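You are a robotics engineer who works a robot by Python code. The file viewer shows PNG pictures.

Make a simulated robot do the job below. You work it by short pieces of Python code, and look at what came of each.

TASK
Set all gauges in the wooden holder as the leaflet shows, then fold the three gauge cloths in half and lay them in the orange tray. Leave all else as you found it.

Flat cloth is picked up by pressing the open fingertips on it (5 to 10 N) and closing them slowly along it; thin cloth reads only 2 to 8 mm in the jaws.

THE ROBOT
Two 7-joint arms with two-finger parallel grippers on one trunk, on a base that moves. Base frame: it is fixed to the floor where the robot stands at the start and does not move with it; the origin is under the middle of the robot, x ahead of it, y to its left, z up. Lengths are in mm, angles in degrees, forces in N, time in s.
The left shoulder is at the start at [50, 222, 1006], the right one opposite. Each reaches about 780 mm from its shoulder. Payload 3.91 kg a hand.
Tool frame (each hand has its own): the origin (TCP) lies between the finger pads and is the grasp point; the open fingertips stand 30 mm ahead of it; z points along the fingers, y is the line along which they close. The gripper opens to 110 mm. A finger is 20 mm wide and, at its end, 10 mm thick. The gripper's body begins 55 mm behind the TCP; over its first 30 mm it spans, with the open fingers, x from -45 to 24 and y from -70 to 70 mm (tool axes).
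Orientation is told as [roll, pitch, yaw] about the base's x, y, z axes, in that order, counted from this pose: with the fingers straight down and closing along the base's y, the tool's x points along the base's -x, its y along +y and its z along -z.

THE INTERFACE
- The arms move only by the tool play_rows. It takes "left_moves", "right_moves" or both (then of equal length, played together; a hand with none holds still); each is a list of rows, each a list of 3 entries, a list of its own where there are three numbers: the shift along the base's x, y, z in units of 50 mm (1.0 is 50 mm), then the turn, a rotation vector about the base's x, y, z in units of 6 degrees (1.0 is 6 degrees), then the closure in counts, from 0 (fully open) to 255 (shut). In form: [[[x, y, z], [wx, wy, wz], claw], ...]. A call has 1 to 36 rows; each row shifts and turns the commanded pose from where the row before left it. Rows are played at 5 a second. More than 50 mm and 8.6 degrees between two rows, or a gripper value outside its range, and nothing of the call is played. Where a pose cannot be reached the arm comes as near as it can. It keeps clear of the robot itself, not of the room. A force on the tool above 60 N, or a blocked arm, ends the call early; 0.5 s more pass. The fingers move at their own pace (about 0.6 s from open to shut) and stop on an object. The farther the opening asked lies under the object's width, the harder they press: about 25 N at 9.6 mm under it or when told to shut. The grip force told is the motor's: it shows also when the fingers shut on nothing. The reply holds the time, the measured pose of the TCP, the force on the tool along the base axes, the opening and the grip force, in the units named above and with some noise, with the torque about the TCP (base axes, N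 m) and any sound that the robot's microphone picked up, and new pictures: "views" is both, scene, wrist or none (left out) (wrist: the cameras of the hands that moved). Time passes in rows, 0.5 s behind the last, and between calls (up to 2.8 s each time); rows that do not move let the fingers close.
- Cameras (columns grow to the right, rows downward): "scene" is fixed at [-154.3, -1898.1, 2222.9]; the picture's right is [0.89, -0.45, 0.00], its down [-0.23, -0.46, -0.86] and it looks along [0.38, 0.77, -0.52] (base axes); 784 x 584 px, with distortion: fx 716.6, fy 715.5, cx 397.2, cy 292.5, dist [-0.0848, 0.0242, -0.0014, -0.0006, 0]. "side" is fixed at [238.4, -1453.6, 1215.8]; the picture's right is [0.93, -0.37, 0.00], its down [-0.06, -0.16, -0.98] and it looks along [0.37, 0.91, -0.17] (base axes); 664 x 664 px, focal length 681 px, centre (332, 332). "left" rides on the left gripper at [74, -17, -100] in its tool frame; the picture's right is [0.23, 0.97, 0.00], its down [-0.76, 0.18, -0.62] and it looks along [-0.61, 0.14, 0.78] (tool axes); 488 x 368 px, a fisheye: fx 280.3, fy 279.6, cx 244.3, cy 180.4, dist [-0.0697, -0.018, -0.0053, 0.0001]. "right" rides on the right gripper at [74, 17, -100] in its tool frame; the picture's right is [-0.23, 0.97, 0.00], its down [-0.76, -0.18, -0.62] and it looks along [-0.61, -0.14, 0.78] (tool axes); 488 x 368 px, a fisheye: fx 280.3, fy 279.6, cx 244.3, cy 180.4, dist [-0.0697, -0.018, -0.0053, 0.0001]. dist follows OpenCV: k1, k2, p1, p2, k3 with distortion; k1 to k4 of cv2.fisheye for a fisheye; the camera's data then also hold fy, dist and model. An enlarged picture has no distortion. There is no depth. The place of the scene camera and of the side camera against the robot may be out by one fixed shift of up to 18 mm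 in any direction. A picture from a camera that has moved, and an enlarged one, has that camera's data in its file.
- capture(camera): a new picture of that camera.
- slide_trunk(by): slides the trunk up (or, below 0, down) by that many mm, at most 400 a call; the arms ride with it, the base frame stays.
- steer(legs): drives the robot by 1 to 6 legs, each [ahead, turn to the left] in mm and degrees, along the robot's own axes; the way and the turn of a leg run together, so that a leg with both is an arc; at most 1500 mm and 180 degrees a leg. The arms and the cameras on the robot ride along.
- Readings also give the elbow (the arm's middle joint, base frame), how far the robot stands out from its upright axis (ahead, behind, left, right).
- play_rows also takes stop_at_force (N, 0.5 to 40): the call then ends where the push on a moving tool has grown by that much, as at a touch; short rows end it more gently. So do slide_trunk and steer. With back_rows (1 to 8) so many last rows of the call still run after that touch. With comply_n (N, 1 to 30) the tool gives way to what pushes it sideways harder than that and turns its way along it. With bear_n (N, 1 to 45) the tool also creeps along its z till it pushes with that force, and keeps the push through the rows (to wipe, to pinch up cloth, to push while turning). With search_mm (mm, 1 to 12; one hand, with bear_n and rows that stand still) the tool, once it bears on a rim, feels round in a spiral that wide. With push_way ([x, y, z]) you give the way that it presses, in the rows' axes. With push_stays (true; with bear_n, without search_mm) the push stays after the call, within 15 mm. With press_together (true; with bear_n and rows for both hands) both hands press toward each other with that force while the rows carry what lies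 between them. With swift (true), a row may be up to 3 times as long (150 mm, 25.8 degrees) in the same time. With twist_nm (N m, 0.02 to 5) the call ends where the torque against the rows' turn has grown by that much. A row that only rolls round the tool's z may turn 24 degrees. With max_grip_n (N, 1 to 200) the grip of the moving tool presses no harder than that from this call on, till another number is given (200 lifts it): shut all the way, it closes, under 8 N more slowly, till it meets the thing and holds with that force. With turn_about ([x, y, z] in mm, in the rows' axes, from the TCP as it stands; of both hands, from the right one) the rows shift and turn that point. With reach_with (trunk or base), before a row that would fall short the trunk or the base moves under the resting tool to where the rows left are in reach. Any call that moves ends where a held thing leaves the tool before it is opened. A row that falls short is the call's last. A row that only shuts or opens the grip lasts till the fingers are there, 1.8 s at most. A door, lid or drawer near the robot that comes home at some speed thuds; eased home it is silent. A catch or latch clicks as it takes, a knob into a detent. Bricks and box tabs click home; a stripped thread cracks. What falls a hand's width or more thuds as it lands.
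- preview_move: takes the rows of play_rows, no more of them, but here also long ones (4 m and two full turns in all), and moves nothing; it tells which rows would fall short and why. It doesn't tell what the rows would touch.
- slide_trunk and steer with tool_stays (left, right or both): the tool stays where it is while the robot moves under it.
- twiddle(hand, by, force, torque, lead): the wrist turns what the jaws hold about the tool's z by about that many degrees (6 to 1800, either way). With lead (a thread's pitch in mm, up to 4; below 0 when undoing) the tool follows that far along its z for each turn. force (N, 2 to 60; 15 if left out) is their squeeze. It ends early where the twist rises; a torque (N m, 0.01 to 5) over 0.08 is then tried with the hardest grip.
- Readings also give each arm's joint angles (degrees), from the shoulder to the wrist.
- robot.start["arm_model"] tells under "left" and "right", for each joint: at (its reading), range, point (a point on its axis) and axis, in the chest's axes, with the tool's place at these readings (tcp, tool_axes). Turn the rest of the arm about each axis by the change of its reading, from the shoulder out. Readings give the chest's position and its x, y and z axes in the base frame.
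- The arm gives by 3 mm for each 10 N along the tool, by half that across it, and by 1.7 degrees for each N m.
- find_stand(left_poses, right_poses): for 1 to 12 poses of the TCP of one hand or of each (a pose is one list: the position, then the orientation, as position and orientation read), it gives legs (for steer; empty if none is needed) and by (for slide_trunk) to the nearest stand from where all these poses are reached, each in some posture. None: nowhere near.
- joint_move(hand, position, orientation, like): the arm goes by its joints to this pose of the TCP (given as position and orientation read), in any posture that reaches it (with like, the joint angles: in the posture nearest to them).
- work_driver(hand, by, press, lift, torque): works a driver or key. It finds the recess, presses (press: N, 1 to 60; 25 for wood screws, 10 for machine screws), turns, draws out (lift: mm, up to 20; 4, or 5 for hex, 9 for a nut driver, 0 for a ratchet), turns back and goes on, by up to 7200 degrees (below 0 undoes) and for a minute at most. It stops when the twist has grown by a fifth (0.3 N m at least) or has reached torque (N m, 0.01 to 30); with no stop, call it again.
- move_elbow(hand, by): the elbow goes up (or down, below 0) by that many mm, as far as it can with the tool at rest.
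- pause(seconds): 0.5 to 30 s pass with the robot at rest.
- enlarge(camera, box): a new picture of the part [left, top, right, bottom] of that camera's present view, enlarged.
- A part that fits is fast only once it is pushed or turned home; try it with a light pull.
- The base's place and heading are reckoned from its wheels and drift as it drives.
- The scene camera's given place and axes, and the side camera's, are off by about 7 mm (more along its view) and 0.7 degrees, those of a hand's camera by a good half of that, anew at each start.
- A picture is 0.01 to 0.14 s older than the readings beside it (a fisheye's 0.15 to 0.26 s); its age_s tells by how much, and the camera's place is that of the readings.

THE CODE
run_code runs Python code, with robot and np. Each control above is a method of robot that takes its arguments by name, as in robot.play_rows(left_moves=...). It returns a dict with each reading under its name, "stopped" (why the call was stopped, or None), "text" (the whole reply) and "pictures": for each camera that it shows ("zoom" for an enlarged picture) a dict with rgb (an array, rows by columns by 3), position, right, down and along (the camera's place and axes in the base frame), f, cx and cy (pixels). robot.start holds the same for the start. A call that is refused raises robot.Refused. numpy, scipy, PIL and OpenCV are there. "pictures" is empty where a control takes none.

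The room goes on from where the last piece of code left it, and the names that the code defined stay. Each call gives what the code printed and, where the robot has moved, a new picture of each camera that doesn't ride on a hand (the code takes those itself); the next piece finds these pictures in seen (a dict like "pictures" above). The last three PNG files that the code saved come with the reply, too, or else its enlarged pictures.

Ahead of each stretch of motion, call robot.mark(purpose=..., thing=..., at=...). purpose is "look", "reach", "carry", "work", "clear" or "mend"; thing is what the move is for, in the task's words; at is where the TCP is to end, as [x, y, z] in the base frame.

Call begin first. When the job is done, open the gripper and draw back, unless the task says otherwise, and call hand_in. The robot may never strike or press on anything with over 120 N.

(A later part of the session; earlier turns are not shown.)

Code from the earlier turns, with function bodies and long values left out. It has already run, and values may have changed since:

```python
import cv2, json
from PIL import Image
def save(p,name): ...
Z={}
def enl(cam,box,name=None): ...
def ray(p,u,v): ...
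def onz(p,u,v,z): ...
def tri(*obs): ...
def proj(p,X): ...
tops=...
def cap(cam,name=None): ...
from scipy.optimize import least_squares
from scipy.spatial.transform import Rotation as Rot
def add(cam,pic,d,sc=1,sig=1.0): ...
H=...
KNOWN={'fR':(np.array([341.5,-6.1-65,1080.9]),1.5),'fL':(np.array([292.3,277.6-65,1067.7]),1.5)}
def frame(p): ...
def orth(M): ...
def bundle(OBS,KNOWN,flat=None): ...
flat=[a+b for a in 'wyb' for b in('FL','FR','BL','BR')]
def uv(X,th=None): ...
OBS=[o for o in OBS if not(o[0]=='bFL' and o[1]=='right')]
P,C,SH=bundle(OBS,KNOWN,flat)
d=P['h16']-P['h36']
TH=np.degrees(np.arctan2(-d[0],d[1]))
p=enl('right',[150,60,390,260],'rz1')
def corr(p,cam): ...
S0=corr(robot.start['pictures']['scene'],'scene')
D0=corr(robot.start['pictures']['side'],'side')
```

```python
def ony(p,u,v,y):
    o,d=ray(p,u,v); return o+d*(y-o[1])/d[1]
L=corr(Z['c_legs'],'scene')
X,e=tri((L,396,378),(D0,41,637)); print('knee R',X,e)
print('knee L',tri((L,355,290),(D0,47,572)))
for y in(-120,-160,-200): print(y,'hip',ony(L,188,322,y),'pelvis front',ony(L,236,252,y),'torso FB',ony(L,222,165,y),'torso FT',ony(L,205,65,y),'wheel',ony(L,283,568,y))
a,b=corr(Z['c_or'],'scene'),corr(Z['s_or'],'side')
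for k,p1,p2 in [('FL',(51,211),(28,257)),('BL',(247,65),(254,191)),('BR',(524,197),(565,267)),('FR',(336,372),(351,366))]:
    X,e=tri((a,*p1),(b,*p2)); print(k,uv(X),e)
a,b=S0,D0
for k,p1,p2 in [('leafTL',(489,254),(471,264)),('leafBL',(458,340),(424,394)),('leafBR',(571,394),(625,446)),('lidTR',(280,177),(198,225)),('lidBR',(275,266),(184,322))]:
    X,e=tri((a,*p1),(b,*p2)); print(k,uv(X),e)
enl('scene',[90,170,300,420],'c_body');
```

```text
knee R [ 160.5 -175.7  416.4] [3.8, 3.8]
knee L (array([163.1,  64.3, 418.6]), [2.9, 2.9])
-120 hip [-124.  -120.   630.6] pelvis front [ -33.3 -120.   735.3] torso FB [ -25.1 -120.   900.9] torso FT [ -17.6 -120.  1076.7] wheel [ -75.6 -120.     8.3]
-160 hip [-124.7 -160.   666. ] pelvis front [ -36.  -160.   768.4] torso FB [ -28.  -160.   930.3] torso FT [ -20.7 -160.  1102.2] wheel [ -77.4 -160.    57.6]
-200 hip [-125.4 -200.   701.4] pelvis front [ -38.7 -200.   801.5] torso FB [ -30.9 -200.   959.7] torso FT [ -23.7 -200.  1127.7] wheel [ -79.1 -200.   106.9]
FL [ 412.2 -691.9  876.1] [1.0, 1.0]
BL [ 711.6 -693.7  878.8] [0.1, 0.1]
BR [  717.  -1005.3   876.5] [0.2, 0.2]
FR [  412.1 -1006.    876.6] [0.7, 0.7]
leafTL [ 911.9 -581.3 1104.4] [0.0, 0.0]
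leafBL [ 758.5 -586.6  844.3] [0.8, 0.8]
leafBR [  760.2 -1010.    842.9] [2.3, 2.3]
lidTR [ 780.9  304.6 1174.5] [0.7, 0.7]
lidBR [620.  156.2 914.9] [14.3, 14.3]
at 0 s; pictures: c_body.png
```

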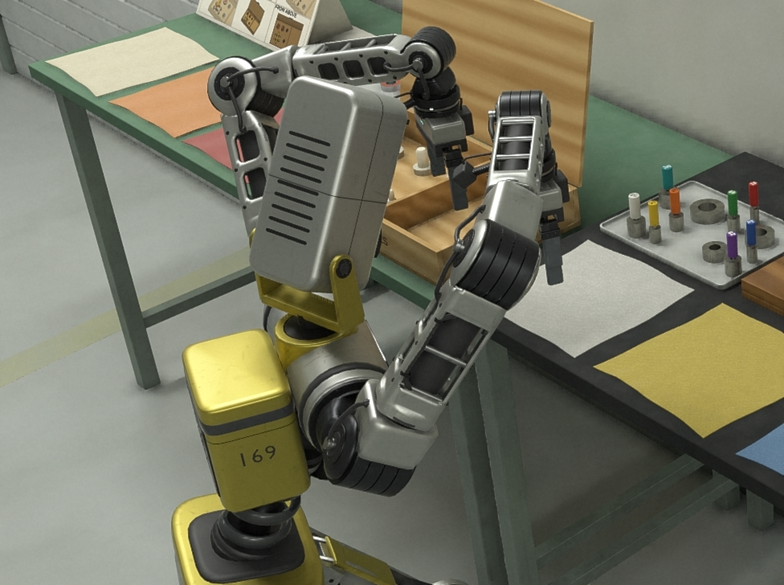

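```python
AM=robot.start['arm_model']
R0=np.diag([-1.,1,-1])
def Rof(o): return Rot.from_euler('xyz',o,degrees=True).as_matrix()@R0
def Oof(R): return Rot.from_matrix(R@R0).as_euler('xyz',degrees=True)
def rv(a,ang):
    a=np.array(a,float);a/=np.linalg.norm(a);K=np.array([[0,-a[2],a[1]],[a[2],0,-a[0]],[-a[1],a[0],0]]);t=np.radians(ang)
    return np.eye(3)+np.sin(t)*K+(1-np.cos(t))*K@K
def fk(h,q):
    m=AM[h];R=np.eye(3);t=np.zeros(3);pts=[];axs=[]
    for i in range(7):
        p=np.array(m['point'][i]);pts.append(R@p+t);axs.append(R@np.array(m['axis'][i]))
        Ri=rv(m['axis'][i],q[i]-m['at'][i]);t=t+R@(p-Ri@p);R=R@Ri
    return R@np.array(m['tcp'])+t,R@orth(np.array(m['tool_axes']).T),np.array(pts),np.array(axs)
def ik(h,X,R,q0,it=60):
    lim=np.array(AM[h]['range']);q=np.array(q0,float)
    for _ in range(it):
        x,r,pts,axs=fk(h,q);e=np.r_[X-x,Rot.from_matrix(R@r.T).as_rotvec()*200]
        if np.linalg.norm(e)<0.2:break
        J=np.vstack([np.cross(axs,x-pts).T,axs.T*200])
        w=np.clip(np.minimum(q-lim[:,0],lim[:,1]-q)/20,0.02,1)
        dq=np.degrees(w*(J.T@np.linalg.solve((J*w)@J.T+25*np.eye(6),e)))
        dq*=min(1,8/np.abs(dq).max());q=np.clip(q+dq,lim[:,0],lim[:,1])
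    return q,np.linalg.norm(e),pts[3]
def xy(U,th=None):
    a=np.radians(TH if th is None else th); return np.array([U[0]*np.cos(a)-U[1]*np.sin(a),U[0]*np.sin(a)+U[1]*np.cos(a),U[2]])
def check(h,stand,zc,poses,q):
    # stand (u,v,heading rel table); poses (u,v,z,yaw rel table)
    for n,(u,v,z,yw) in poses:
        X=uv([u-stand[0],v-stand[1],z-zc],stand[2]);q,e,el=ik(h,X,Rof([0,0,yw-stand[2]]),q)
        print(n,np.round(q),round(e,1),'elbow',np.round(xy(el,stand[2])+[stand[0],stand[1],zc]))
    return q
G=['red','blue','yellow','green','orange','purple','white','teal']
HV=dict(zip(G,[-137,-181,-227,-275,-325,-378,-435,-496]))
poses=[]
for g in G:
    U=uv(P[g]); poses+=[(g+'up',(U[0],U[1],1000,50)),(g,(U[0],U[1],912,50)),(' hole',(831,HV[g],940,50))]
check('left',(285,-335,-25),1106,poses,AM['left']['at'])
a,b=corr(Z['c_left'],'scene'),corr(Z['s_cloth'],'side')
for k,p1,p2 in [('lidTR',(754,209),(255,27)),('lidBR',(741,419),(229,207)),('boxBRbot',(737,470),(225,245))]:
    X,e=tri((a,*p1),(b,*p2)); print(k,uv(X),e)
```

```text
redup [ -22.  114.    7.   67.  -63.   84. -123.] 0.0 elbow [ 598.   63. 1212.]
red [ -33.  110.    8.   70.  -64.   72. -122.] 0.0 elbow [ 609.   67. 1183.]
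 hole [-30. 123.  13. 100. -64.  66. -88.] 0.0 elbow [ 620.   27. 1239.]
blueup [ 11. 113. -14. 104. -68.  82. -97.] 0.1 elbow [ 538.   96. 1221.]
blue [  7. 106. -21. 107. -78.  73. -94.] 0.0 elbow [ 554.  102. 1185.]
 hole [-39. 124.  25. 100. -66.  68. -81.] 0.1 elbow [ 639.   10. 1230.]
yellowup [  39.  126.  -55.   97.  -63.   78. -128.] 0.0 elbow [ 443.  111. 1240.]
yellow [  40.  121.  -67.   99.  -69.   65. -126.] 0.0 elbow [ 462.  120. 1216.]
 hole [  57.   53.  -39.   98. -107.  115.  -73.] 0.0 elbow [ 672.  -15. 1016.]
greenup [  22.   89.   -6.   81.  -93.  107. -114.] 0.0 elbow [ 568.  106. 1109.]
green [  18.   96.  -26.   84.  -84.   84. -114.] 0.0 elbow [ 559.  110. 1132.]
 hole [  61.   46.  -44.   95. -109.  115.  -68.] 0.0 elbow [ 689.  -52. 1014.]
orangeup [ -51.   77.   78.   84. -102.  115. -126.] 0.1 elbow [ 517.  127. 1072.]
orange [ -36.   69.   57.   86. -109.  107. -128.] 0.0 elbow [ 503.  121. 1024.]
 hole [-57. 143.  44.  90. -62.  68. -68.] 0.1 elbow [ 689.  -94. 1230.]
purpleup [-31.  79.  55. 116. -88. 115. -86.] 0.1 elbow [ 540.  118. 1068.]
purple [ -23.   68.   37.  118. -103.  110.  -90.] 0.0 elbow [ 520.  109. 1006.]
 hole [  68.   29.  -50.   83. -115.  115.  -63.] 0.0 elbow [ 709. -142. 1017.]
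whiteup [ -66.   68.   94.   88. -101.  115. -132.] 3.5 elbow [ 465.  138. 1069.]
white [ -63.   62.   78.   91. -102.  102. -132.] 0.0 elbow [ 443.  137. 1047.]
 hole [-66. 147.  61.  76. -67.  75. -61.] 84.0 elbow [ 705. -123. 1203.]
tealup [ -45.   90.   66.   51. -103.  106. -145.] 0.0 elbow [ 567.  107. 1113.]
teal [ -52.   86.   56.   55.  -94.   92. -143.] 0.0 elbow [ 554.  114. 1095.]
 hole [-66. 147.  64.  69. -66.  76. -59.] 162.9 elbow [ 704. -123. 1203.]
lidTR [ 777.5  299.2 1175.4] [0.2, 0.2]
lidBR [717.1 294.6 891.8] [0.6, 0.6]
boxBRbot [689.5 271.9 835. ] [3.8, 3.8]
at 0 s; pictures: none, as the robot has not moved
```

```python
def arcs(legs,s=(0,0,0)):
    x,y,h=s
    for a,t in legs:
        tr=np.radians(t);hr=np.radians(h);c=a*np.sinc(tr/2/np.pi)
        x+=c*np.cos(hr+tr/2);y+=c*np.sin(hr+tr/2);h+=t
    return np.array([x,y,h])
def scurve(s,goal):
    dh=goal[2]-s[2]
    f=lambda z:arcs([(z[0],z[1]),(z[0],dh-z[1])],s)[:2]-goal[:2]
    z=least_squares(f,[200,0]).x
    return [[round(float(z[0]),1),round(float(z[1]),1)],[round(float(z[0]),1),round(float(dh-z[1]),1)]]
goal=np.r_[xy([283,-335,0])[:2],TH-25]
legs=scurve((-0.6,0.1,0.2),goal);print(goal,legs)
robot.mark(purpose='reach',thing='gauges (stand in front of the wooden holder)',at=[float(goal[0]+312),float(goal[1]+255),1198])
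r=robot.slide_trunk(by=100);print(r['text'])
r=robot.steer(legs=legs);print(r['text']);LAST=r
cap('left','l1');cap('right','r1');
```

```text
[ 383.2 -213.2   -4.3] [[228.0, -56.3], [228.0, 51.8]]
t: 1.8
left_position: [292.4, 277.7, 1197.2]
left_orientation: [0.0, -0.1, 0.0]
left_ft_force: [0.0, 0.5, -0.3]
left_ft_torque: [-0.16, -0.06, -0.21]
left_finger_gap: 110.0
left_grip_force: 0.0
left_joint angles: [2.7, 133.4, 31.8, 108.6, -37.2, 100.4, -144.3]
left_elbow: [57.0, 431.0, 1319.0]
right_position: [341.7, -6.2, 1210.2]
right_orientation: [0.0, 0.0, 0.0]
right_ft_force: [-0.6, -1.2, 0.4]
right_ft_torque: [0.09, -0.09, 0.04]
right_finger_gap: 110.0
right_grip_force: 0.0
right_joint angles: [145.3, 11.7, -103.9, 82.6, -36.7, 97.4, -112.4]
right_elbow: [222.0, -264.0, 1347.0]
trunk travel left (down, up): [-348.0, 134.0]
robot x, y, heading: [-0.6, 0.1, 0.2]
stands out: [390.0, 290.0, 510.0, 330.0]
chest position: [0.1, -0.0, 1106.8]
chest axes: [[1.0, 0.0, -0.0001], [0.0, 1.0, 0.0], [0.0001, 0.0, 1.0]]
t: 10.4
left_position: [674.9, -69.2, 1197.7]
left_orientation: [0.0, -0.1, -26.5]
left_ft_force: [0.6, 0.2, -0.1]
left_ft_torque: [-0.11, 0.08, -0.16]
left_finger_gap: 110.0
left_grip_force: 0.1
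left_joint angles: [2.6, 133.4, 31.8, 108.5, -37.2, 100.4, -144.3]
left_elbow: [533.0, 173.0, 1319.0]
right_position: [592.2, -344.8, 1210.4]
right_orientation: [0.0, 0.0, -26.5]
right_ft_force: [0.6, -0.2, 2.0]
right_ft_torque: [0.02, 0.21, -0.07]
right_finger_gap: 110.0
right_grip_force: 0.1
right_joint angles: [145.3, 11.7, -103.8, 82.5, -36.8, 97.5, -112.4]
right_elbow: [371.0, -522.0, 1347.0]
trunk travel left (down, up): [-349.0, 134.0]
robot x, y, heading: [288.5, -191.1, -26.6]
stands out: [390.0, 290.0, 510.0, 330.0]
chest position: [289.4, -187.1, 1106.8]
chest axes: [[0.8949, -0.4463, 0.0], [0.4463, 0.8949, 0.0], [0.0, 0.0, 1.0]]
stops so far: 1
stopped in leg 2: the robot was blocked (the scanner: something stands in the base's way); the commanded pose is now the measured one
at 10 s; pictures: scene, side, l1.png, r1.png
```

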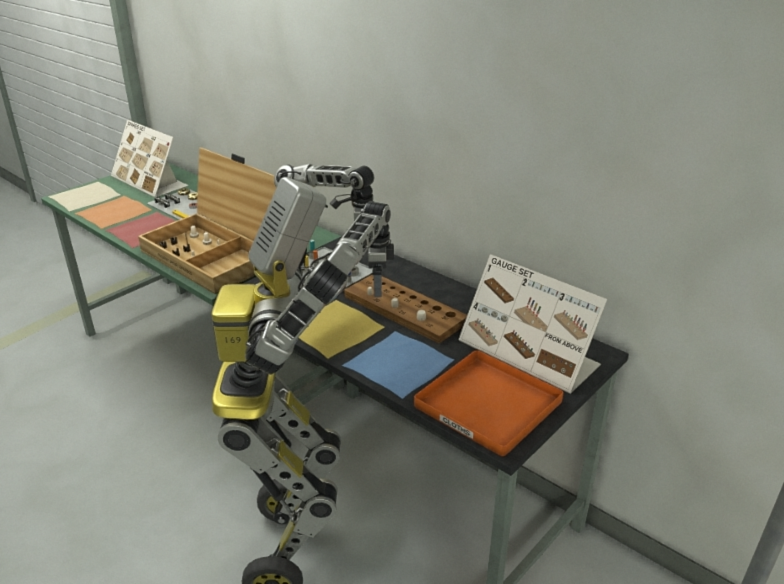

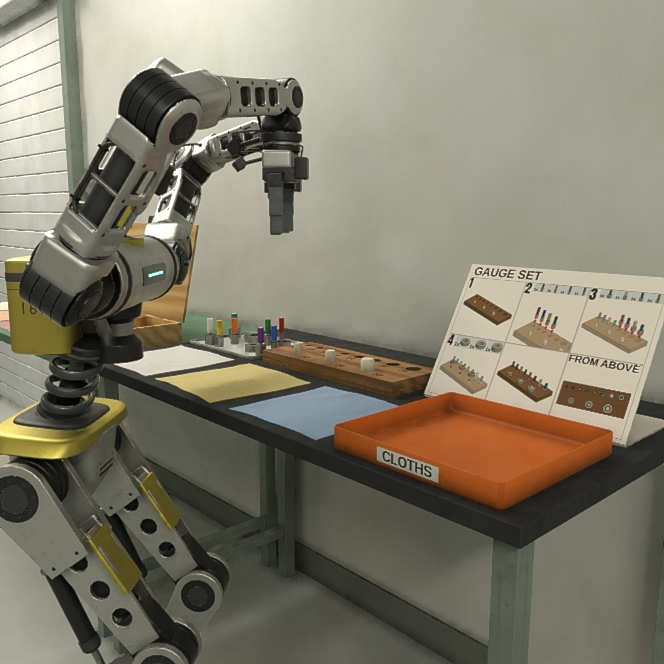

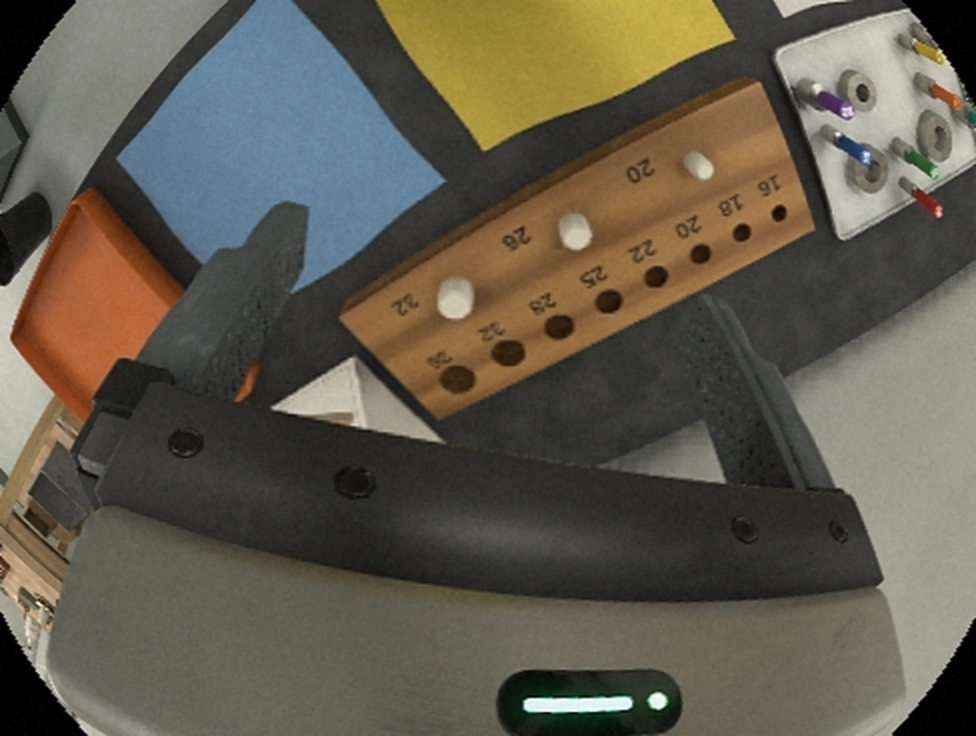

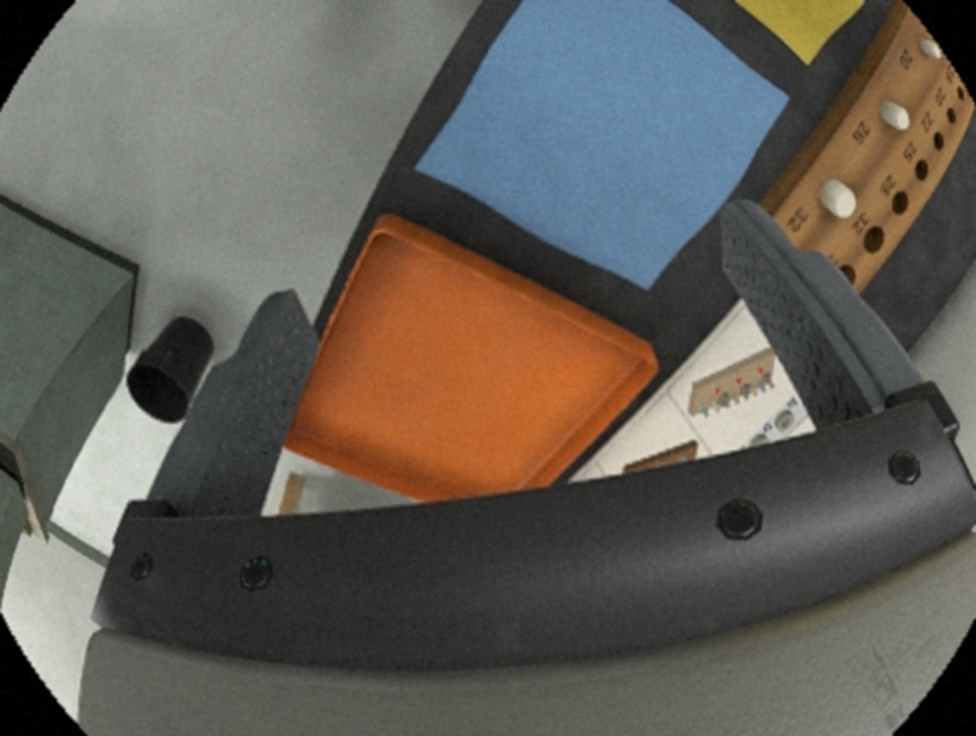

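```python
r=robot.capture(camera='left'); print([k for k in r.keys()]); print(r['text'])
enl('left',[340,5,488,135],'lz_tray');enl('left',[290,40,420,170],'lz_h1');enl('left',[190,95,320,225],'lz_h2')
for k in ['lz_tray','lz_h1','lz_h2']:
    print({a:(np.round(b,4).tolist() if a!='model' else b) for a,b in Z[k].items() if a!='rgb'})
    Image.fromarray(Z[k]['rgb']).resize((976,976),Image.LANCZOS).save(k+'.png')
```

```text
['stopped', 'text', 'taken', 'pictures']
taken
{'position': [601.1, -51.2, 1298.6], 'right': [0.2315, 0.9728, 0.0002], 'down': [0.7598, -0.181, 0.6244], 'along': [0.6075, -0.1445, -0.7812], 'f': 247.5, 'cx': -42.9, 'cy': 530.5, 'age_s': 0.201}
{'position': [601.1, -51.2, 1298.6], 'right': [0.2315, 0.9728, 0.0002], 'down': [0.7598, -0.181, 0.6244], 'along': [0.6075, -0.1445, -0.7812], 'f': 662.7, 'cx': -109.5, 'cy': 495.5, 'age_s': 0.201}
{'position': [601.1, -51.2, 1298.6], 'right': [0.2315, 0.9728, 0.0002], 'down': [0.7598, -0.181, 0.6244], 'along': [0.6075, -0.1445, -0.7812], 'f': 985.6, 'cx': 201.7, 'cy': 323.5, 'age_s': 0.201}
at 10 s; pictures: lz_tray.png, lz_h1.png, lz_h2.png
```

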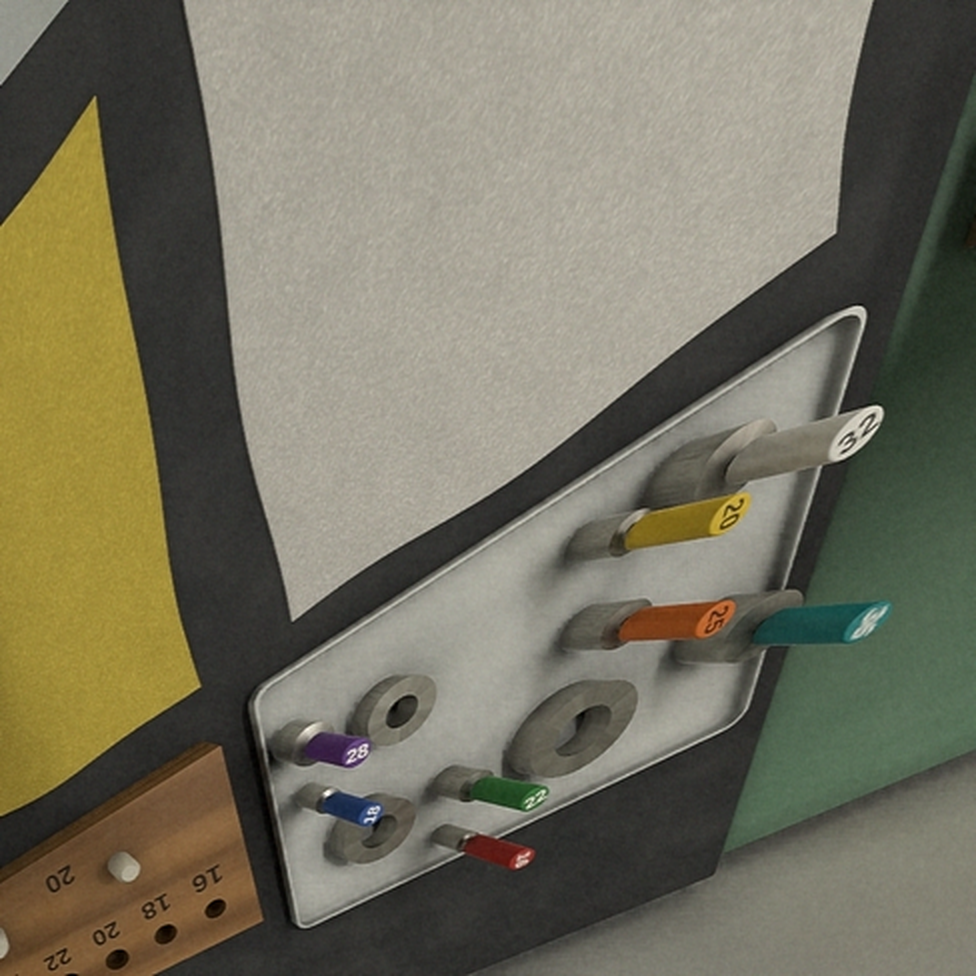

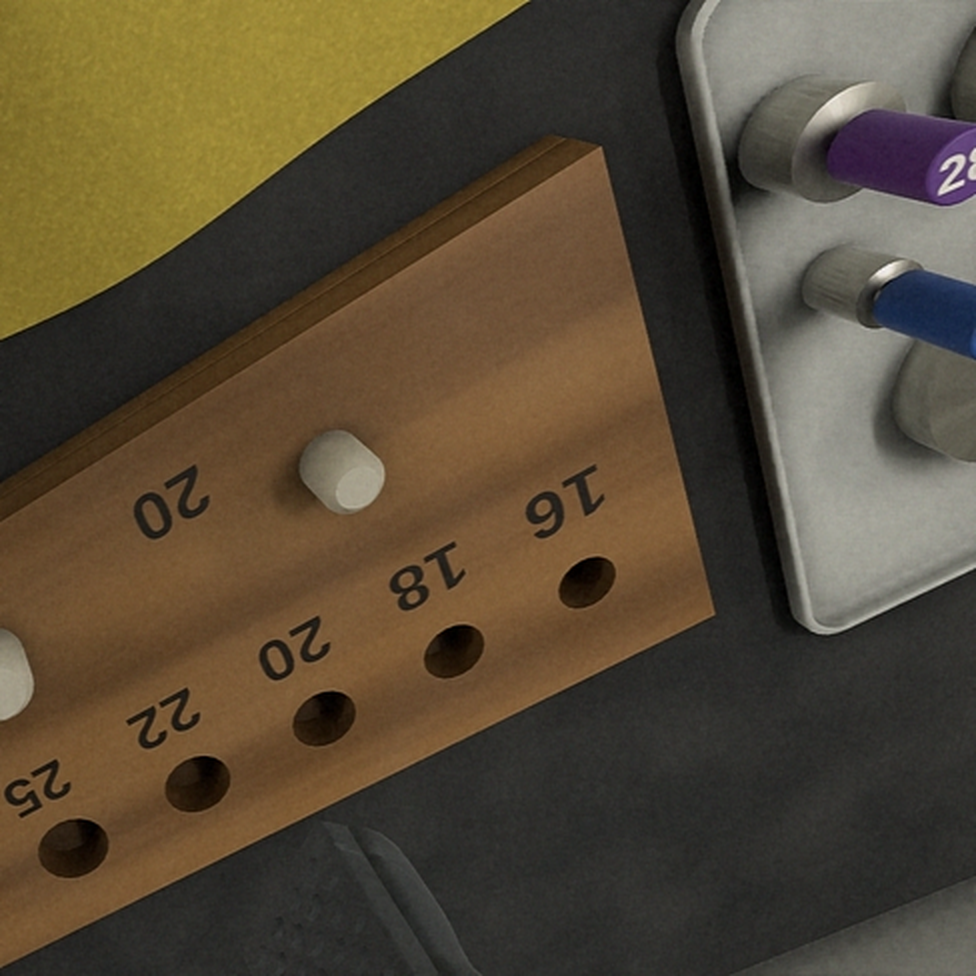

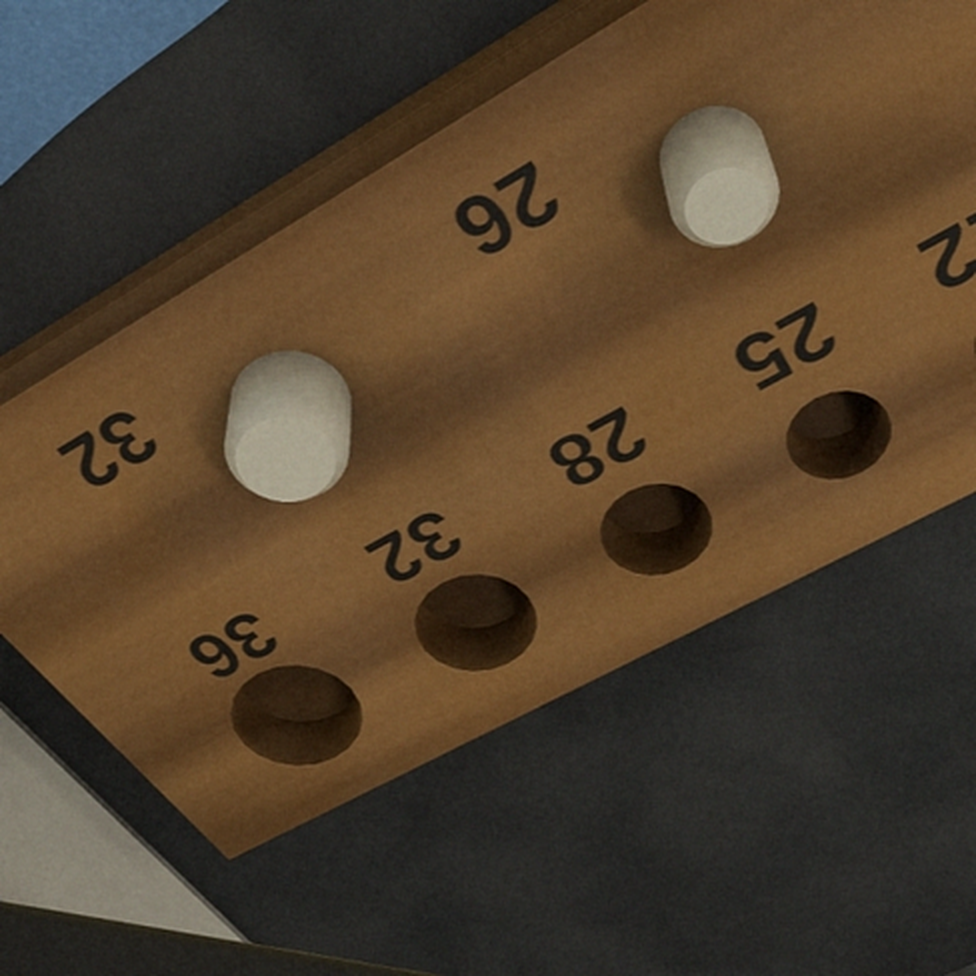

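```python
from scipy.ndimage import map_coordinates, gaussian_filter, gaussian_filter1d
RAW={}
def zoom(cam,X,half=0,raw=None,fix=True):
    raw=raw or RAW[cam]; q=corr(raw,cam); c=proj(q,X)[0]
    Hh,W=raw['rgb'].shape[:2]; dist=np.linalg.norm(np.array(X)-q['position'])
    h=max(half*raw['f']/dist,W/12/1.0 if cam in('scene','side') else 30)
    b=[c[0]-h,c[1]-h,c[0]+h,c[1]+h]
    b=[int(round(max(0,b[0]))),int(round(max(0,b[1]))),int(round(min(W,b[2]))),int(round(min(Hh,b[3])))]
    return robot.enlarge(camera=cam,box=b)['pictures']['zoom']
def samp(img,uvs):
    return np.stack([map_coordinates(img[...,k],[uvs[:,1],uvs[:,0]],order=1,mode='constant',cval=np.nan) for k in range(img.shape[2])],1)
def edges(img,A,B,score,n=41):
    # subpixel edge between pixel points A (inside) and B (outside); score maps rgb to a value that rises outward
    t=np.linspace(0,1,n);pts=A[:,None]+(B-A)[:,None]*t[None,:,None]
    v=samp(img,pts.reshape(-1,2)).reshape(len(A),n,3)
    if score is None:
        g=np.linalg.norm(gaussian_filter1d(np.nan_to_num(v),1.2,axis=1,order=1),axis=2)
    else: g=gaussian_filter1d(np.nan_to_num(score(v)),1.2,axis=1,order=1)
    ok=~np.isnan(v).any((1,2)); i=np.argmax(g[:,2:-2],1)+2; j=np.arange(len(A))
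    a,b,c=g[j,i-1],g[j,i],g[j,i+1]; s=(i+np.clip(.5*(a-c)/np.minimum(a-2*b+c,-1e-9),-.5,.5))/(n-1)
    return A+(B-A)*s[:,None],np.where(ok,b,0)
def onzs(q,U,z):
    d=np.array(q['along'])+np.outer((U[:,0]-q['cx'])/q['f'],q['right'])+np.outer((U[:,1]-q['cy'])/q['f'],q['down'])
    return q['position']+d*((z-q['position'][2])/d[:,2])[:,None]
lum=lambda v:np.log(v.mean(-1)+8)
def fitcirc(q,X,R,score=lum,wins=(5,2.5,1.2),arc=None,fixR=False):
    img=gaussian_filter(q['rgb'].astype(float),(1,1,0));X=np.array(X,float)
    a=np.linspace(0,2*np.pi,120,endpoint=False) if arc is None else np.radians(np.linspace(*arc,90))
    e=np.stack([np.cos(a),np.sin(a),0*a],1)
    for w in wins:
        U,g=edges(img,proj(q,X+e*(R-w)),proj(q,X+e*(R+w)),score);k=g>0.3*np.percentile(g,70);E=onzs(q,U[k],X[2])[:,:2]
        s=least_squares(lambda z:np.linalg.norm(E-z[:2],axis=1)-(R if fixR else z[2]),[X[0],X[1],R],loss='cauchy',f_scale=w/8)
        X[:2]=s.x[:2]
        if not fixR:R=s.x[2]
    return X,R,float(np.median(np.abs(s.fun))),U[k]
def montage(ims,name,cols=4,size=300):
    ims=[cv2.resize(i,(size,size),interpolation=cv2.INTER_AREA if i.shape[0]>size else cv2.INTER_CUBIC) for i in ims]
    while len(ims)%cols: ims.append(np.zeros_like(ims[0]))
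    Image.fromarray(np.vstack([np.hstack(ims[i:i+cols]) for i in range(0,len(ims),cols)])).save(name+'.png')
def dots(q,U,col=(255,0,0),im=None):
    im=q['rgb'].copy() if im is None else im
    for u,v in U: cv2.circle(im,(int(round(u)),int(round(v))),1,col,-1)
    return im
RAW['left']=Z['l1'];RAW['right']=Z['r1'];RAW['scene']=seen['scene'];RAW['side']=seen['side']
D=dict(zip(G,[16,18,20,22,25,28,32,36]))
pk={16:('lz_h1',587,582),18:('lz_h1',453,651),20:('lz_h1',324,717),22:('lz_h1',197,783),25:('lz_h2',838,434),28:('lz_h2',656,529),32:('lz_h2',476,622),36:('lz_h2',296,714)}
HOLE={};ims=[];OB1=[]
np.set_printoptions(precision=2,suppress=True)
for d,(n,u,v) in pk.items():
    X=onz(corr(Z[n],'left'),u/2-.25,v/2-.25,870.6)
    z=zoom('left',X,25);q=corr(z,'left');X,R,e,U=fitcirc(q,X,d/2+.5);HOLE[d]=X
    OB1.append(('h%d'%d,'left',z,*proj(q,X)[0],1.0))
    print(d,X,round(2*R,2),round(e,3),q['f'],uv(X));ims.append(dots(q,U))
montage(ims,'m')
```

```text
16 [825.32 167.68 870.6 ] 17.14 0.082 1295.1 [ 831.25 -135.26  870.6 ]
18 [840.98 126.86 870.6 ] 19.25 0.06 1507.6 [ 831.45 -178.98  870.6 ]
20 [857.3   84.18 870.6 ] 21.32 0.057 1723.0 [ 831.61 -224.67  870.6 ]
22 [874.36  39.62 870.6 ] 23.33 0.055 1820.4 [ 831.8  -272.39  870.6 ]
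25 [892.35  -7.32 870.6 ] 26.3 0.05 1820.4 [ 832.01 -322.66  870.6 ]
28 [911.43 -57.17 870.6 ] 29.28 0.068 1820.4 [ 832.21 -376.03  870.6 ]
32 [ 931.81 -110.33  870.6 ] 33.27 0.063 1820.4 [ 832.45 -432.96  870.6 ]
36 [ 953.6  -167.25  870.6 ] 37.32 0.068 1820.4 [ 832.7  -493.91  870.6 ]
at 10 s; pictures: m.png
```

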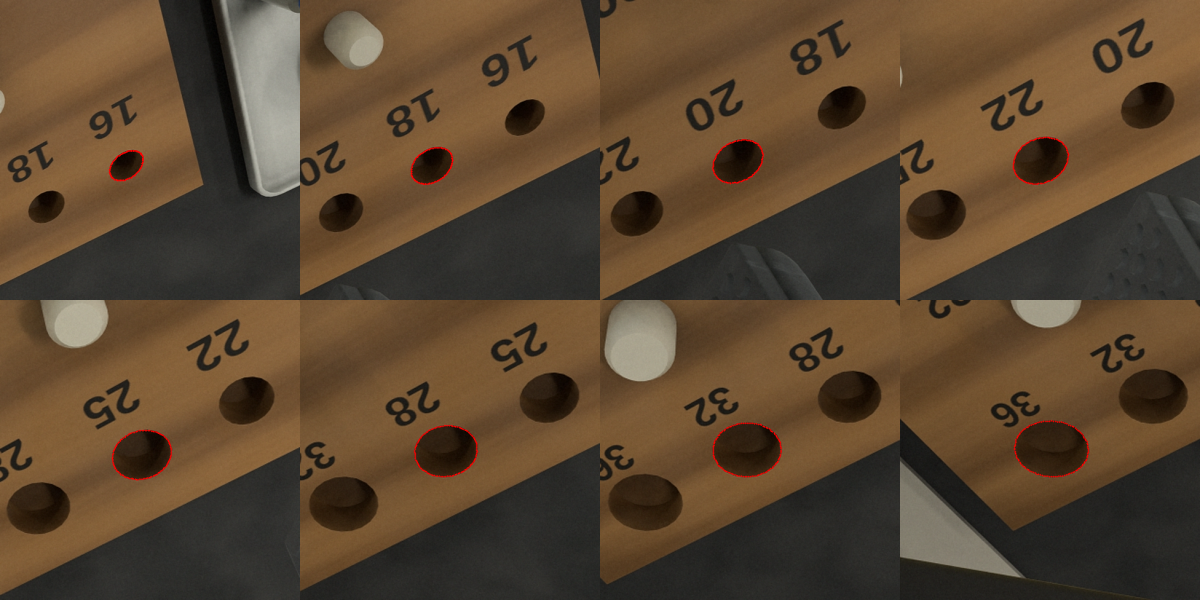

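```python
from scipy.spatial import ConvexHull
COL=dict(red=(150,30,30),blue=(30,60,140),yellow=(190,160,30),green=(40,110,50),orange=(200,90,35),purple=(100,45,130),teal=(20,115,120),white=None)
def cscore(g):
    if COL[g] is None: return None
    c=np.array(COL[g],float);c=c/c.sum()-1/3;c/=np.linalg.norm(c)
    return lambda v:-((v/(v.sum(-1,keepdims=True)+15))@c)
def support(q,circs,N):
    # support function of the hull of projected circles along image normals N; circs: (centre, radius[, axes])
    a=np.linspace(0,2*np.pi,180,endpoint=False);pts=[]
    for c in circs:
        A=c[2] if len(c)>2 else np.eye(3)
        pts.append(proj(q,np.array(c[0])+c[1]*(np.outer(np.cos(a),A[:,0])+np.outer(np.sin(a),A[:,1]))))
    pts=np.vstack(pts)
    return pts if N is None else (pts@N.T).max(0)
def outline(q,circs,step=3):
    pts=support(q,circs,None);h=pts[ConvexHull(pts).vertices];h=np.vstack([h,h[:1]]);s=np.r_[0,np.cumsum(np.linalg.norm(np.diff(h,axis=0),axis=1))]
    t=np.arange(0,s[-1],step);U=np.stack([np.interp(t,s,h[:,0]),np.interp(t,s,h[:,1])],1)
    i=np.clip(np.searchsorted(s,t,side='right')-1,0,len(h)-2);T=h[i+1]-h[i];T/=np.linalg.norm(T,axis=1)[:,None]
    return U,np.stack([T[:,1],-T[:,0]],1)
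def fithull(q,model,x0,score,wins=(4,2,1),keep=None,prior=None):
    img=gaussian_filter(q['rgb'].astype(float),(1,1,0));x=np.array(x0,float)
    for w in wins:
        cs=model(x);pxmm=q['f']/((np.array(cs[0][0])-q['position'])@np.array(q['along']))
        U,N=outline(q,cs)
        if keep is not None: k=keep(U,N);U,N=U[k],N[k]
        E,g=edges(img,U-N*w*pxmm,U+N*w*pxmm,score);k=g>0.3*np.percentile(g,70);E,N=E[k],N[k]
        def f(z):
            r=((E*N).sum(1)-support(q,model(z),N))/pxmm
            return r if prior is None else np.r_[r,prior(z)]
        s=least_squares(f,x,loss='cauchy',f_scale=w/6,diff_step=None,x_scale=1.0);x=s.x
    return x,float(np.median(np.abs(s.fun))),E
GP={g:P[g].copy() for g in G};ims=[]
for g in G:
    q=corr(Z['s_tray'],'side')
    d=np.array(q['along']);d[2]=0;d/=np.linalg.norm(d);rt=np.array(q['right'])
    m=lambda z:[(P[g]*[1,1,0]+rt*z[0]+[0,0,z[1]],z[3]),(P[g]*[1,1,0]+rt*z[0]+[0,0,z[2]],z[3])]
    x,e,E=fithull(q,m,[0,877,917,7.5],cscore(g),wins=(3,2,1));print(g,x,round(e,2))
    ims.append(dots(q,E,im=ims[0] if ims else None))
Image.fromarray(ims[0]).resize((1000,1000)).save('m.png')
# motion helpers
CMD={};CLAW={'left':0,'right':0}
def sync(r,hs=('left','right')):
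    for h in hs: CMD[h]=(np.array(r[h+'_position'],float),Rof(r[h+'_orientation']))
sync(LAST)
def cl(gap): return float(np.clip(255*(1-gap/110),0,255))
def dense(h,wps,blend=30,start=None):
    # wps: list of dict(p=,o=,gap=,b=)
    p,R=start or CMD[h];pts=[p];Rs=[R];cs=[CLAW[h]];bs=[0]
    for w in wps:
        pts.append(np.array(w.get('p',pts[-1]),float));Rs.append(Rof(w['o']) if 'o' in w else w.get('R',None));cs.append(cl(w['gap']) if 'gap' in w else None);bs.append(w.get('b',blend))
    pts=np.array(pts);Ls=np.maximum(np.linalg.norm(np.diff(pts,axis=0),axis=1),1e-3);S=np.r_[0,np.cumsum(Ls)]
    s=np.linspace(0,S[-1],600);lin=lambda t:np.stack([np.interp(t,S,pts[:,k]) for k in range(3)],-1);X=lin(s)
    for i in range(1,len(pts)-1):
        b=min(bs[i],Ls[i-1]*(1 if i==1 else .5),Ls[i]*(1 if i==len(pts)-2 else .5))
        if b<=0: continue
        k=np.abs(s-S[i])<b;t=((s[k]-S[i]+b)/(2*b))[:,None];X[k]=(1-t)**2*lin(S[i]-b)+2*t*(1-t)*pts[i]+t**2*lin(S[i]+b)
    from scipy.spatial.transform import Slerp
    ki=[i for i in range(len(Rs)) if Rs[i] is not None];Sk=list(S[ki]);Rk=[Rs[i] for i in ki]
    if ki[-1]!=len(Rs)-1: Sk.append(S[-1]);Rk.append(Rk[-1])
    RR=Slerp(Sk,Rot.from_matrix(Rk))(np.clip(s,0,S[-1]))
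    ki=[i for i in range(len(cs)) if cs[i] is not None];cc=np.interp(s,S[ki],[cs[i] for i in ki])
    return X,RR,cc
def mkrows(paths,v=42,w=7.2,n=None,ease=2.0):
    cost=np.max([np.maximum(np.linalg.norm(np.diff(X,axis=0),axis=1)/v,np.degrees((RR[1:]*RR[:-1].inv()).magnitude())/w) for X,RR,cc in paths.values()],0)+1e-9
    T=np.r_[0,np.cumsum(cost)];N=n or max(2,int(np.ceil(T[-1]+ease*min(1,T[-1]))))
    i=np.arange(N)+.5;sp=np.minimum(1,np.minimum(i,N-i)/max(ease,1e-6));tt=np.r_[0,np.cumsum(sp)]/sp.sum()*T[-1];f=np.interp(tt,T,np.arange(len(T)))
    out={}
    from scipy.spatial.transform import Slerp
    for h,(X,RR,cc) in paths.items():
        ar=np.arange(len(X));Xs=np.stack([np.interp(f,ar,X[:,k]) for k in range(3)],1);Rr=Slerp(ar,RR)(f);c=np.interp(f,ar,cc)
        out[h]=[[((Xs[j+1]-Xs[j])/50).tolist(),(np.degrees((Rr[j+1]*Rr[j].inv()).as_rotvec())/6).tolist(),float(np.clip(c[j+1],0,255))] for j in range(N)]
    return out
def brief(r,hs):
    for h in hs: print(h,'p',r[h+'_position'],'o',r[h+'_orientation'],'F',r[h+'_ft_force'],'gap',r[h+'_finger_gap'],'grip',r[h+'_grip_force'],'q',np.round(r[h+'_joint angles']).tolist(),'el',r[h+'_elbow'])
    ks=('left_','right_','trunk travel','robot x','stands out','chest')
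    print('  |',' ; '.join(l for l in r['text'].split('\n') if not l.startswith(ks)),'| chest',r['chest position'])
def play(rows,**kw):
    global LAST
    r=robot.play_rows(**{h+'_moves':m for h,m in rows.items()},**kw);LAST=r
    for h,m in rows.items():
        p,R=CMD[h]
        for a,b,c in m: p=p+np.array(a)*50;R=Rot.from_rotvec(np.radians(np.array(b)*6)).as_matrix()@R
        CMD[h]=(p,R);CLAW[h]=m[-1][2]
    if r['stopped'] or 'bear_n' in kw or 'comply_n' in kw or 'now the measured' in r['text']: sync(r,rows.keys())
    brief(r,rows.keys());return r
def plan(left=None,right=None,v=42,w=7.2,n=None,ease=2.0,blend=30):
    return mkrows({h:dense(h,wp,blend) for h,wp in(('left',left),('right',right)) if wp},v,w,n,ease)
def prev(rows):
    r=robot.preview_move(**{h+'_moves':m for h,m in rows.items()});print(len(list(rows.values())[0]),'rows:',r['text']);return r
YAW=70
X=P['red']+[0,2,0]
rows=plan(left=[dict(p=[X[0]-10,X[1]-30,1040],b=120),dict(p=[X[0],X[1],975],o=[0,0,YAW],gap=44)]);prev(rows);
```

```text
red [ -0.   877.13 915.77   6.82] 0.14
blue [  0.14 877.13 915.59   7.15] 0.17
yellow [ -0.51 876.41 917.54   7.61] 0.14
green [ -0.19 877.2  915.8    7.34] 0.13
orange [ -0.09 876.4  917.74   7.84] 0.13
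purple [ -0.12 877.14 914.81   8.05] 0.13
white [ -0.64 876.66 916.77   8.92] 0.11
teal [ -0.16 915.36 915.36   8.34] 0.69
16 rows: every row is in reach
at 10 s; pictures: scene, side, m.png
```

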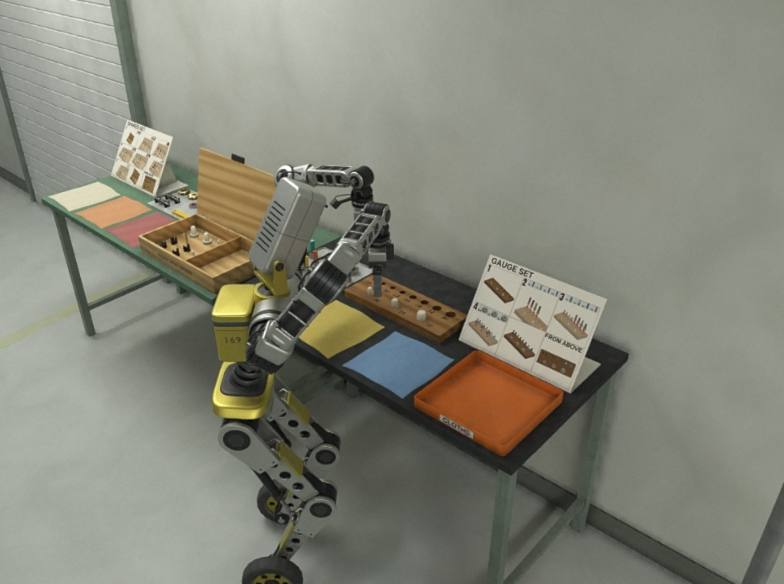

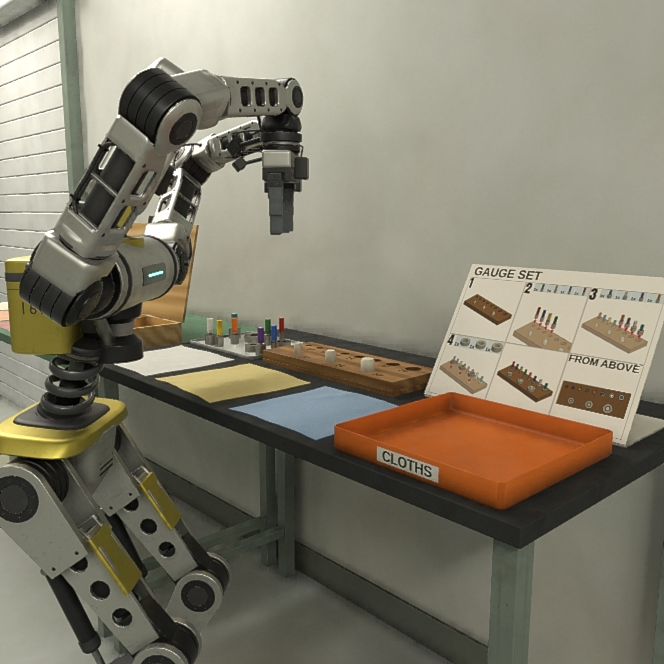

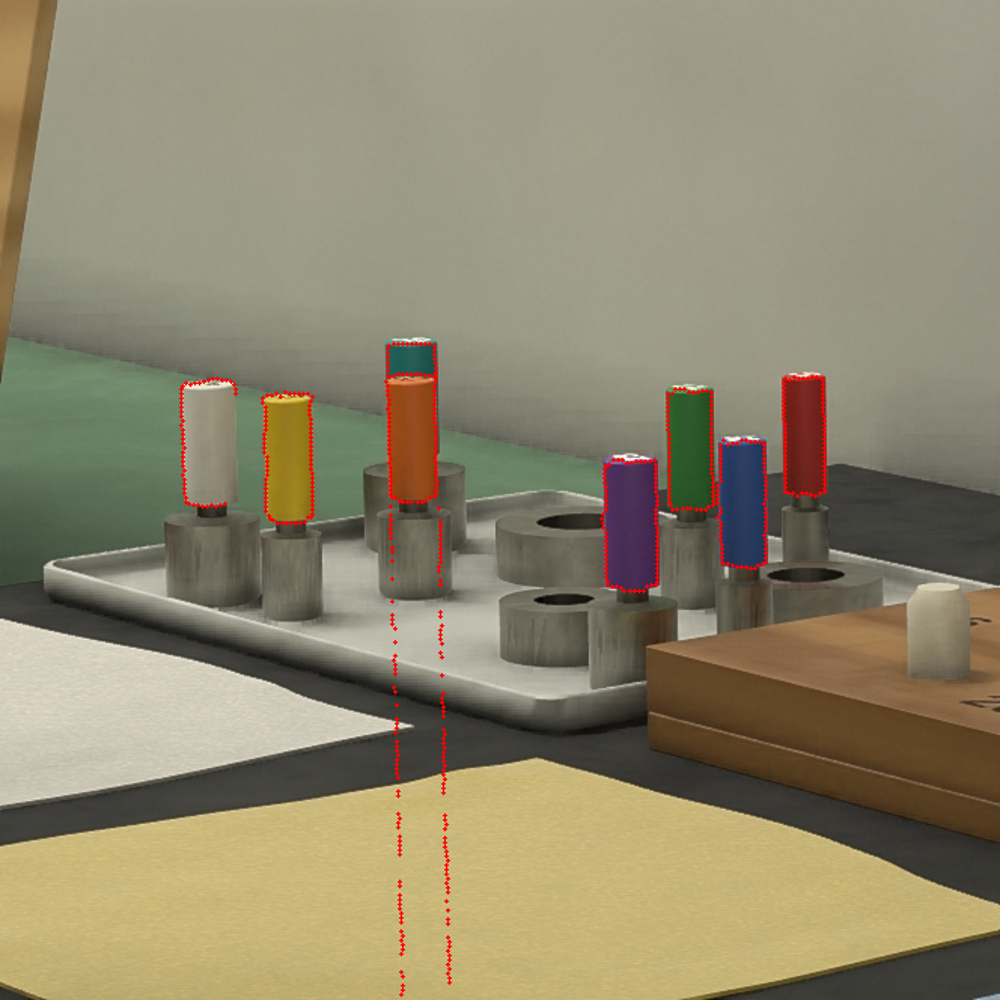

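```python
V0={}
for k in ['red','blue','green','purple','orange','yellow','rS','rM','rL','p20','p26','p32']:
    V0[k]=zoom('left',P[k]-[0,0,15 if k in G else 0],35)
VR0={}
for k in ['p26','p32','h25','h32']:
    VR0[k]=zoom('right',P[k],35)
robot.mark(purpose='reach',thing='red gauge 16',at=[float(X[0]),float(X[1]),912])
r=play(rows)
RAW['left']=cap('left','l2')
z=zoom('left',P['red']-[0,0,25],45);Z['z']=z;Image.fromarray(z['rgb']).resize((976,976),Image.LANCZOS).save('z.png')
```

```text
left p [811.7, 358.7, 974.6] o [-0.1, 0.1, 69.8] F [0.3, 0.1, -1.1] gap 44.8 grip 0.1 q [30.0, 107.0, -45.0, 58.0, -70.0, 86.0, -127.0] el [541.0, 259.0, 1177.0]
  | t: 14.1 ; left joints allow a turn about the tool's z of: [40.0, -340.0] ; stops so far: 1 | chest [289.3, -187.1, 1107.6]
at 14 s; pictures: scene, side, l2.png, z.png
```

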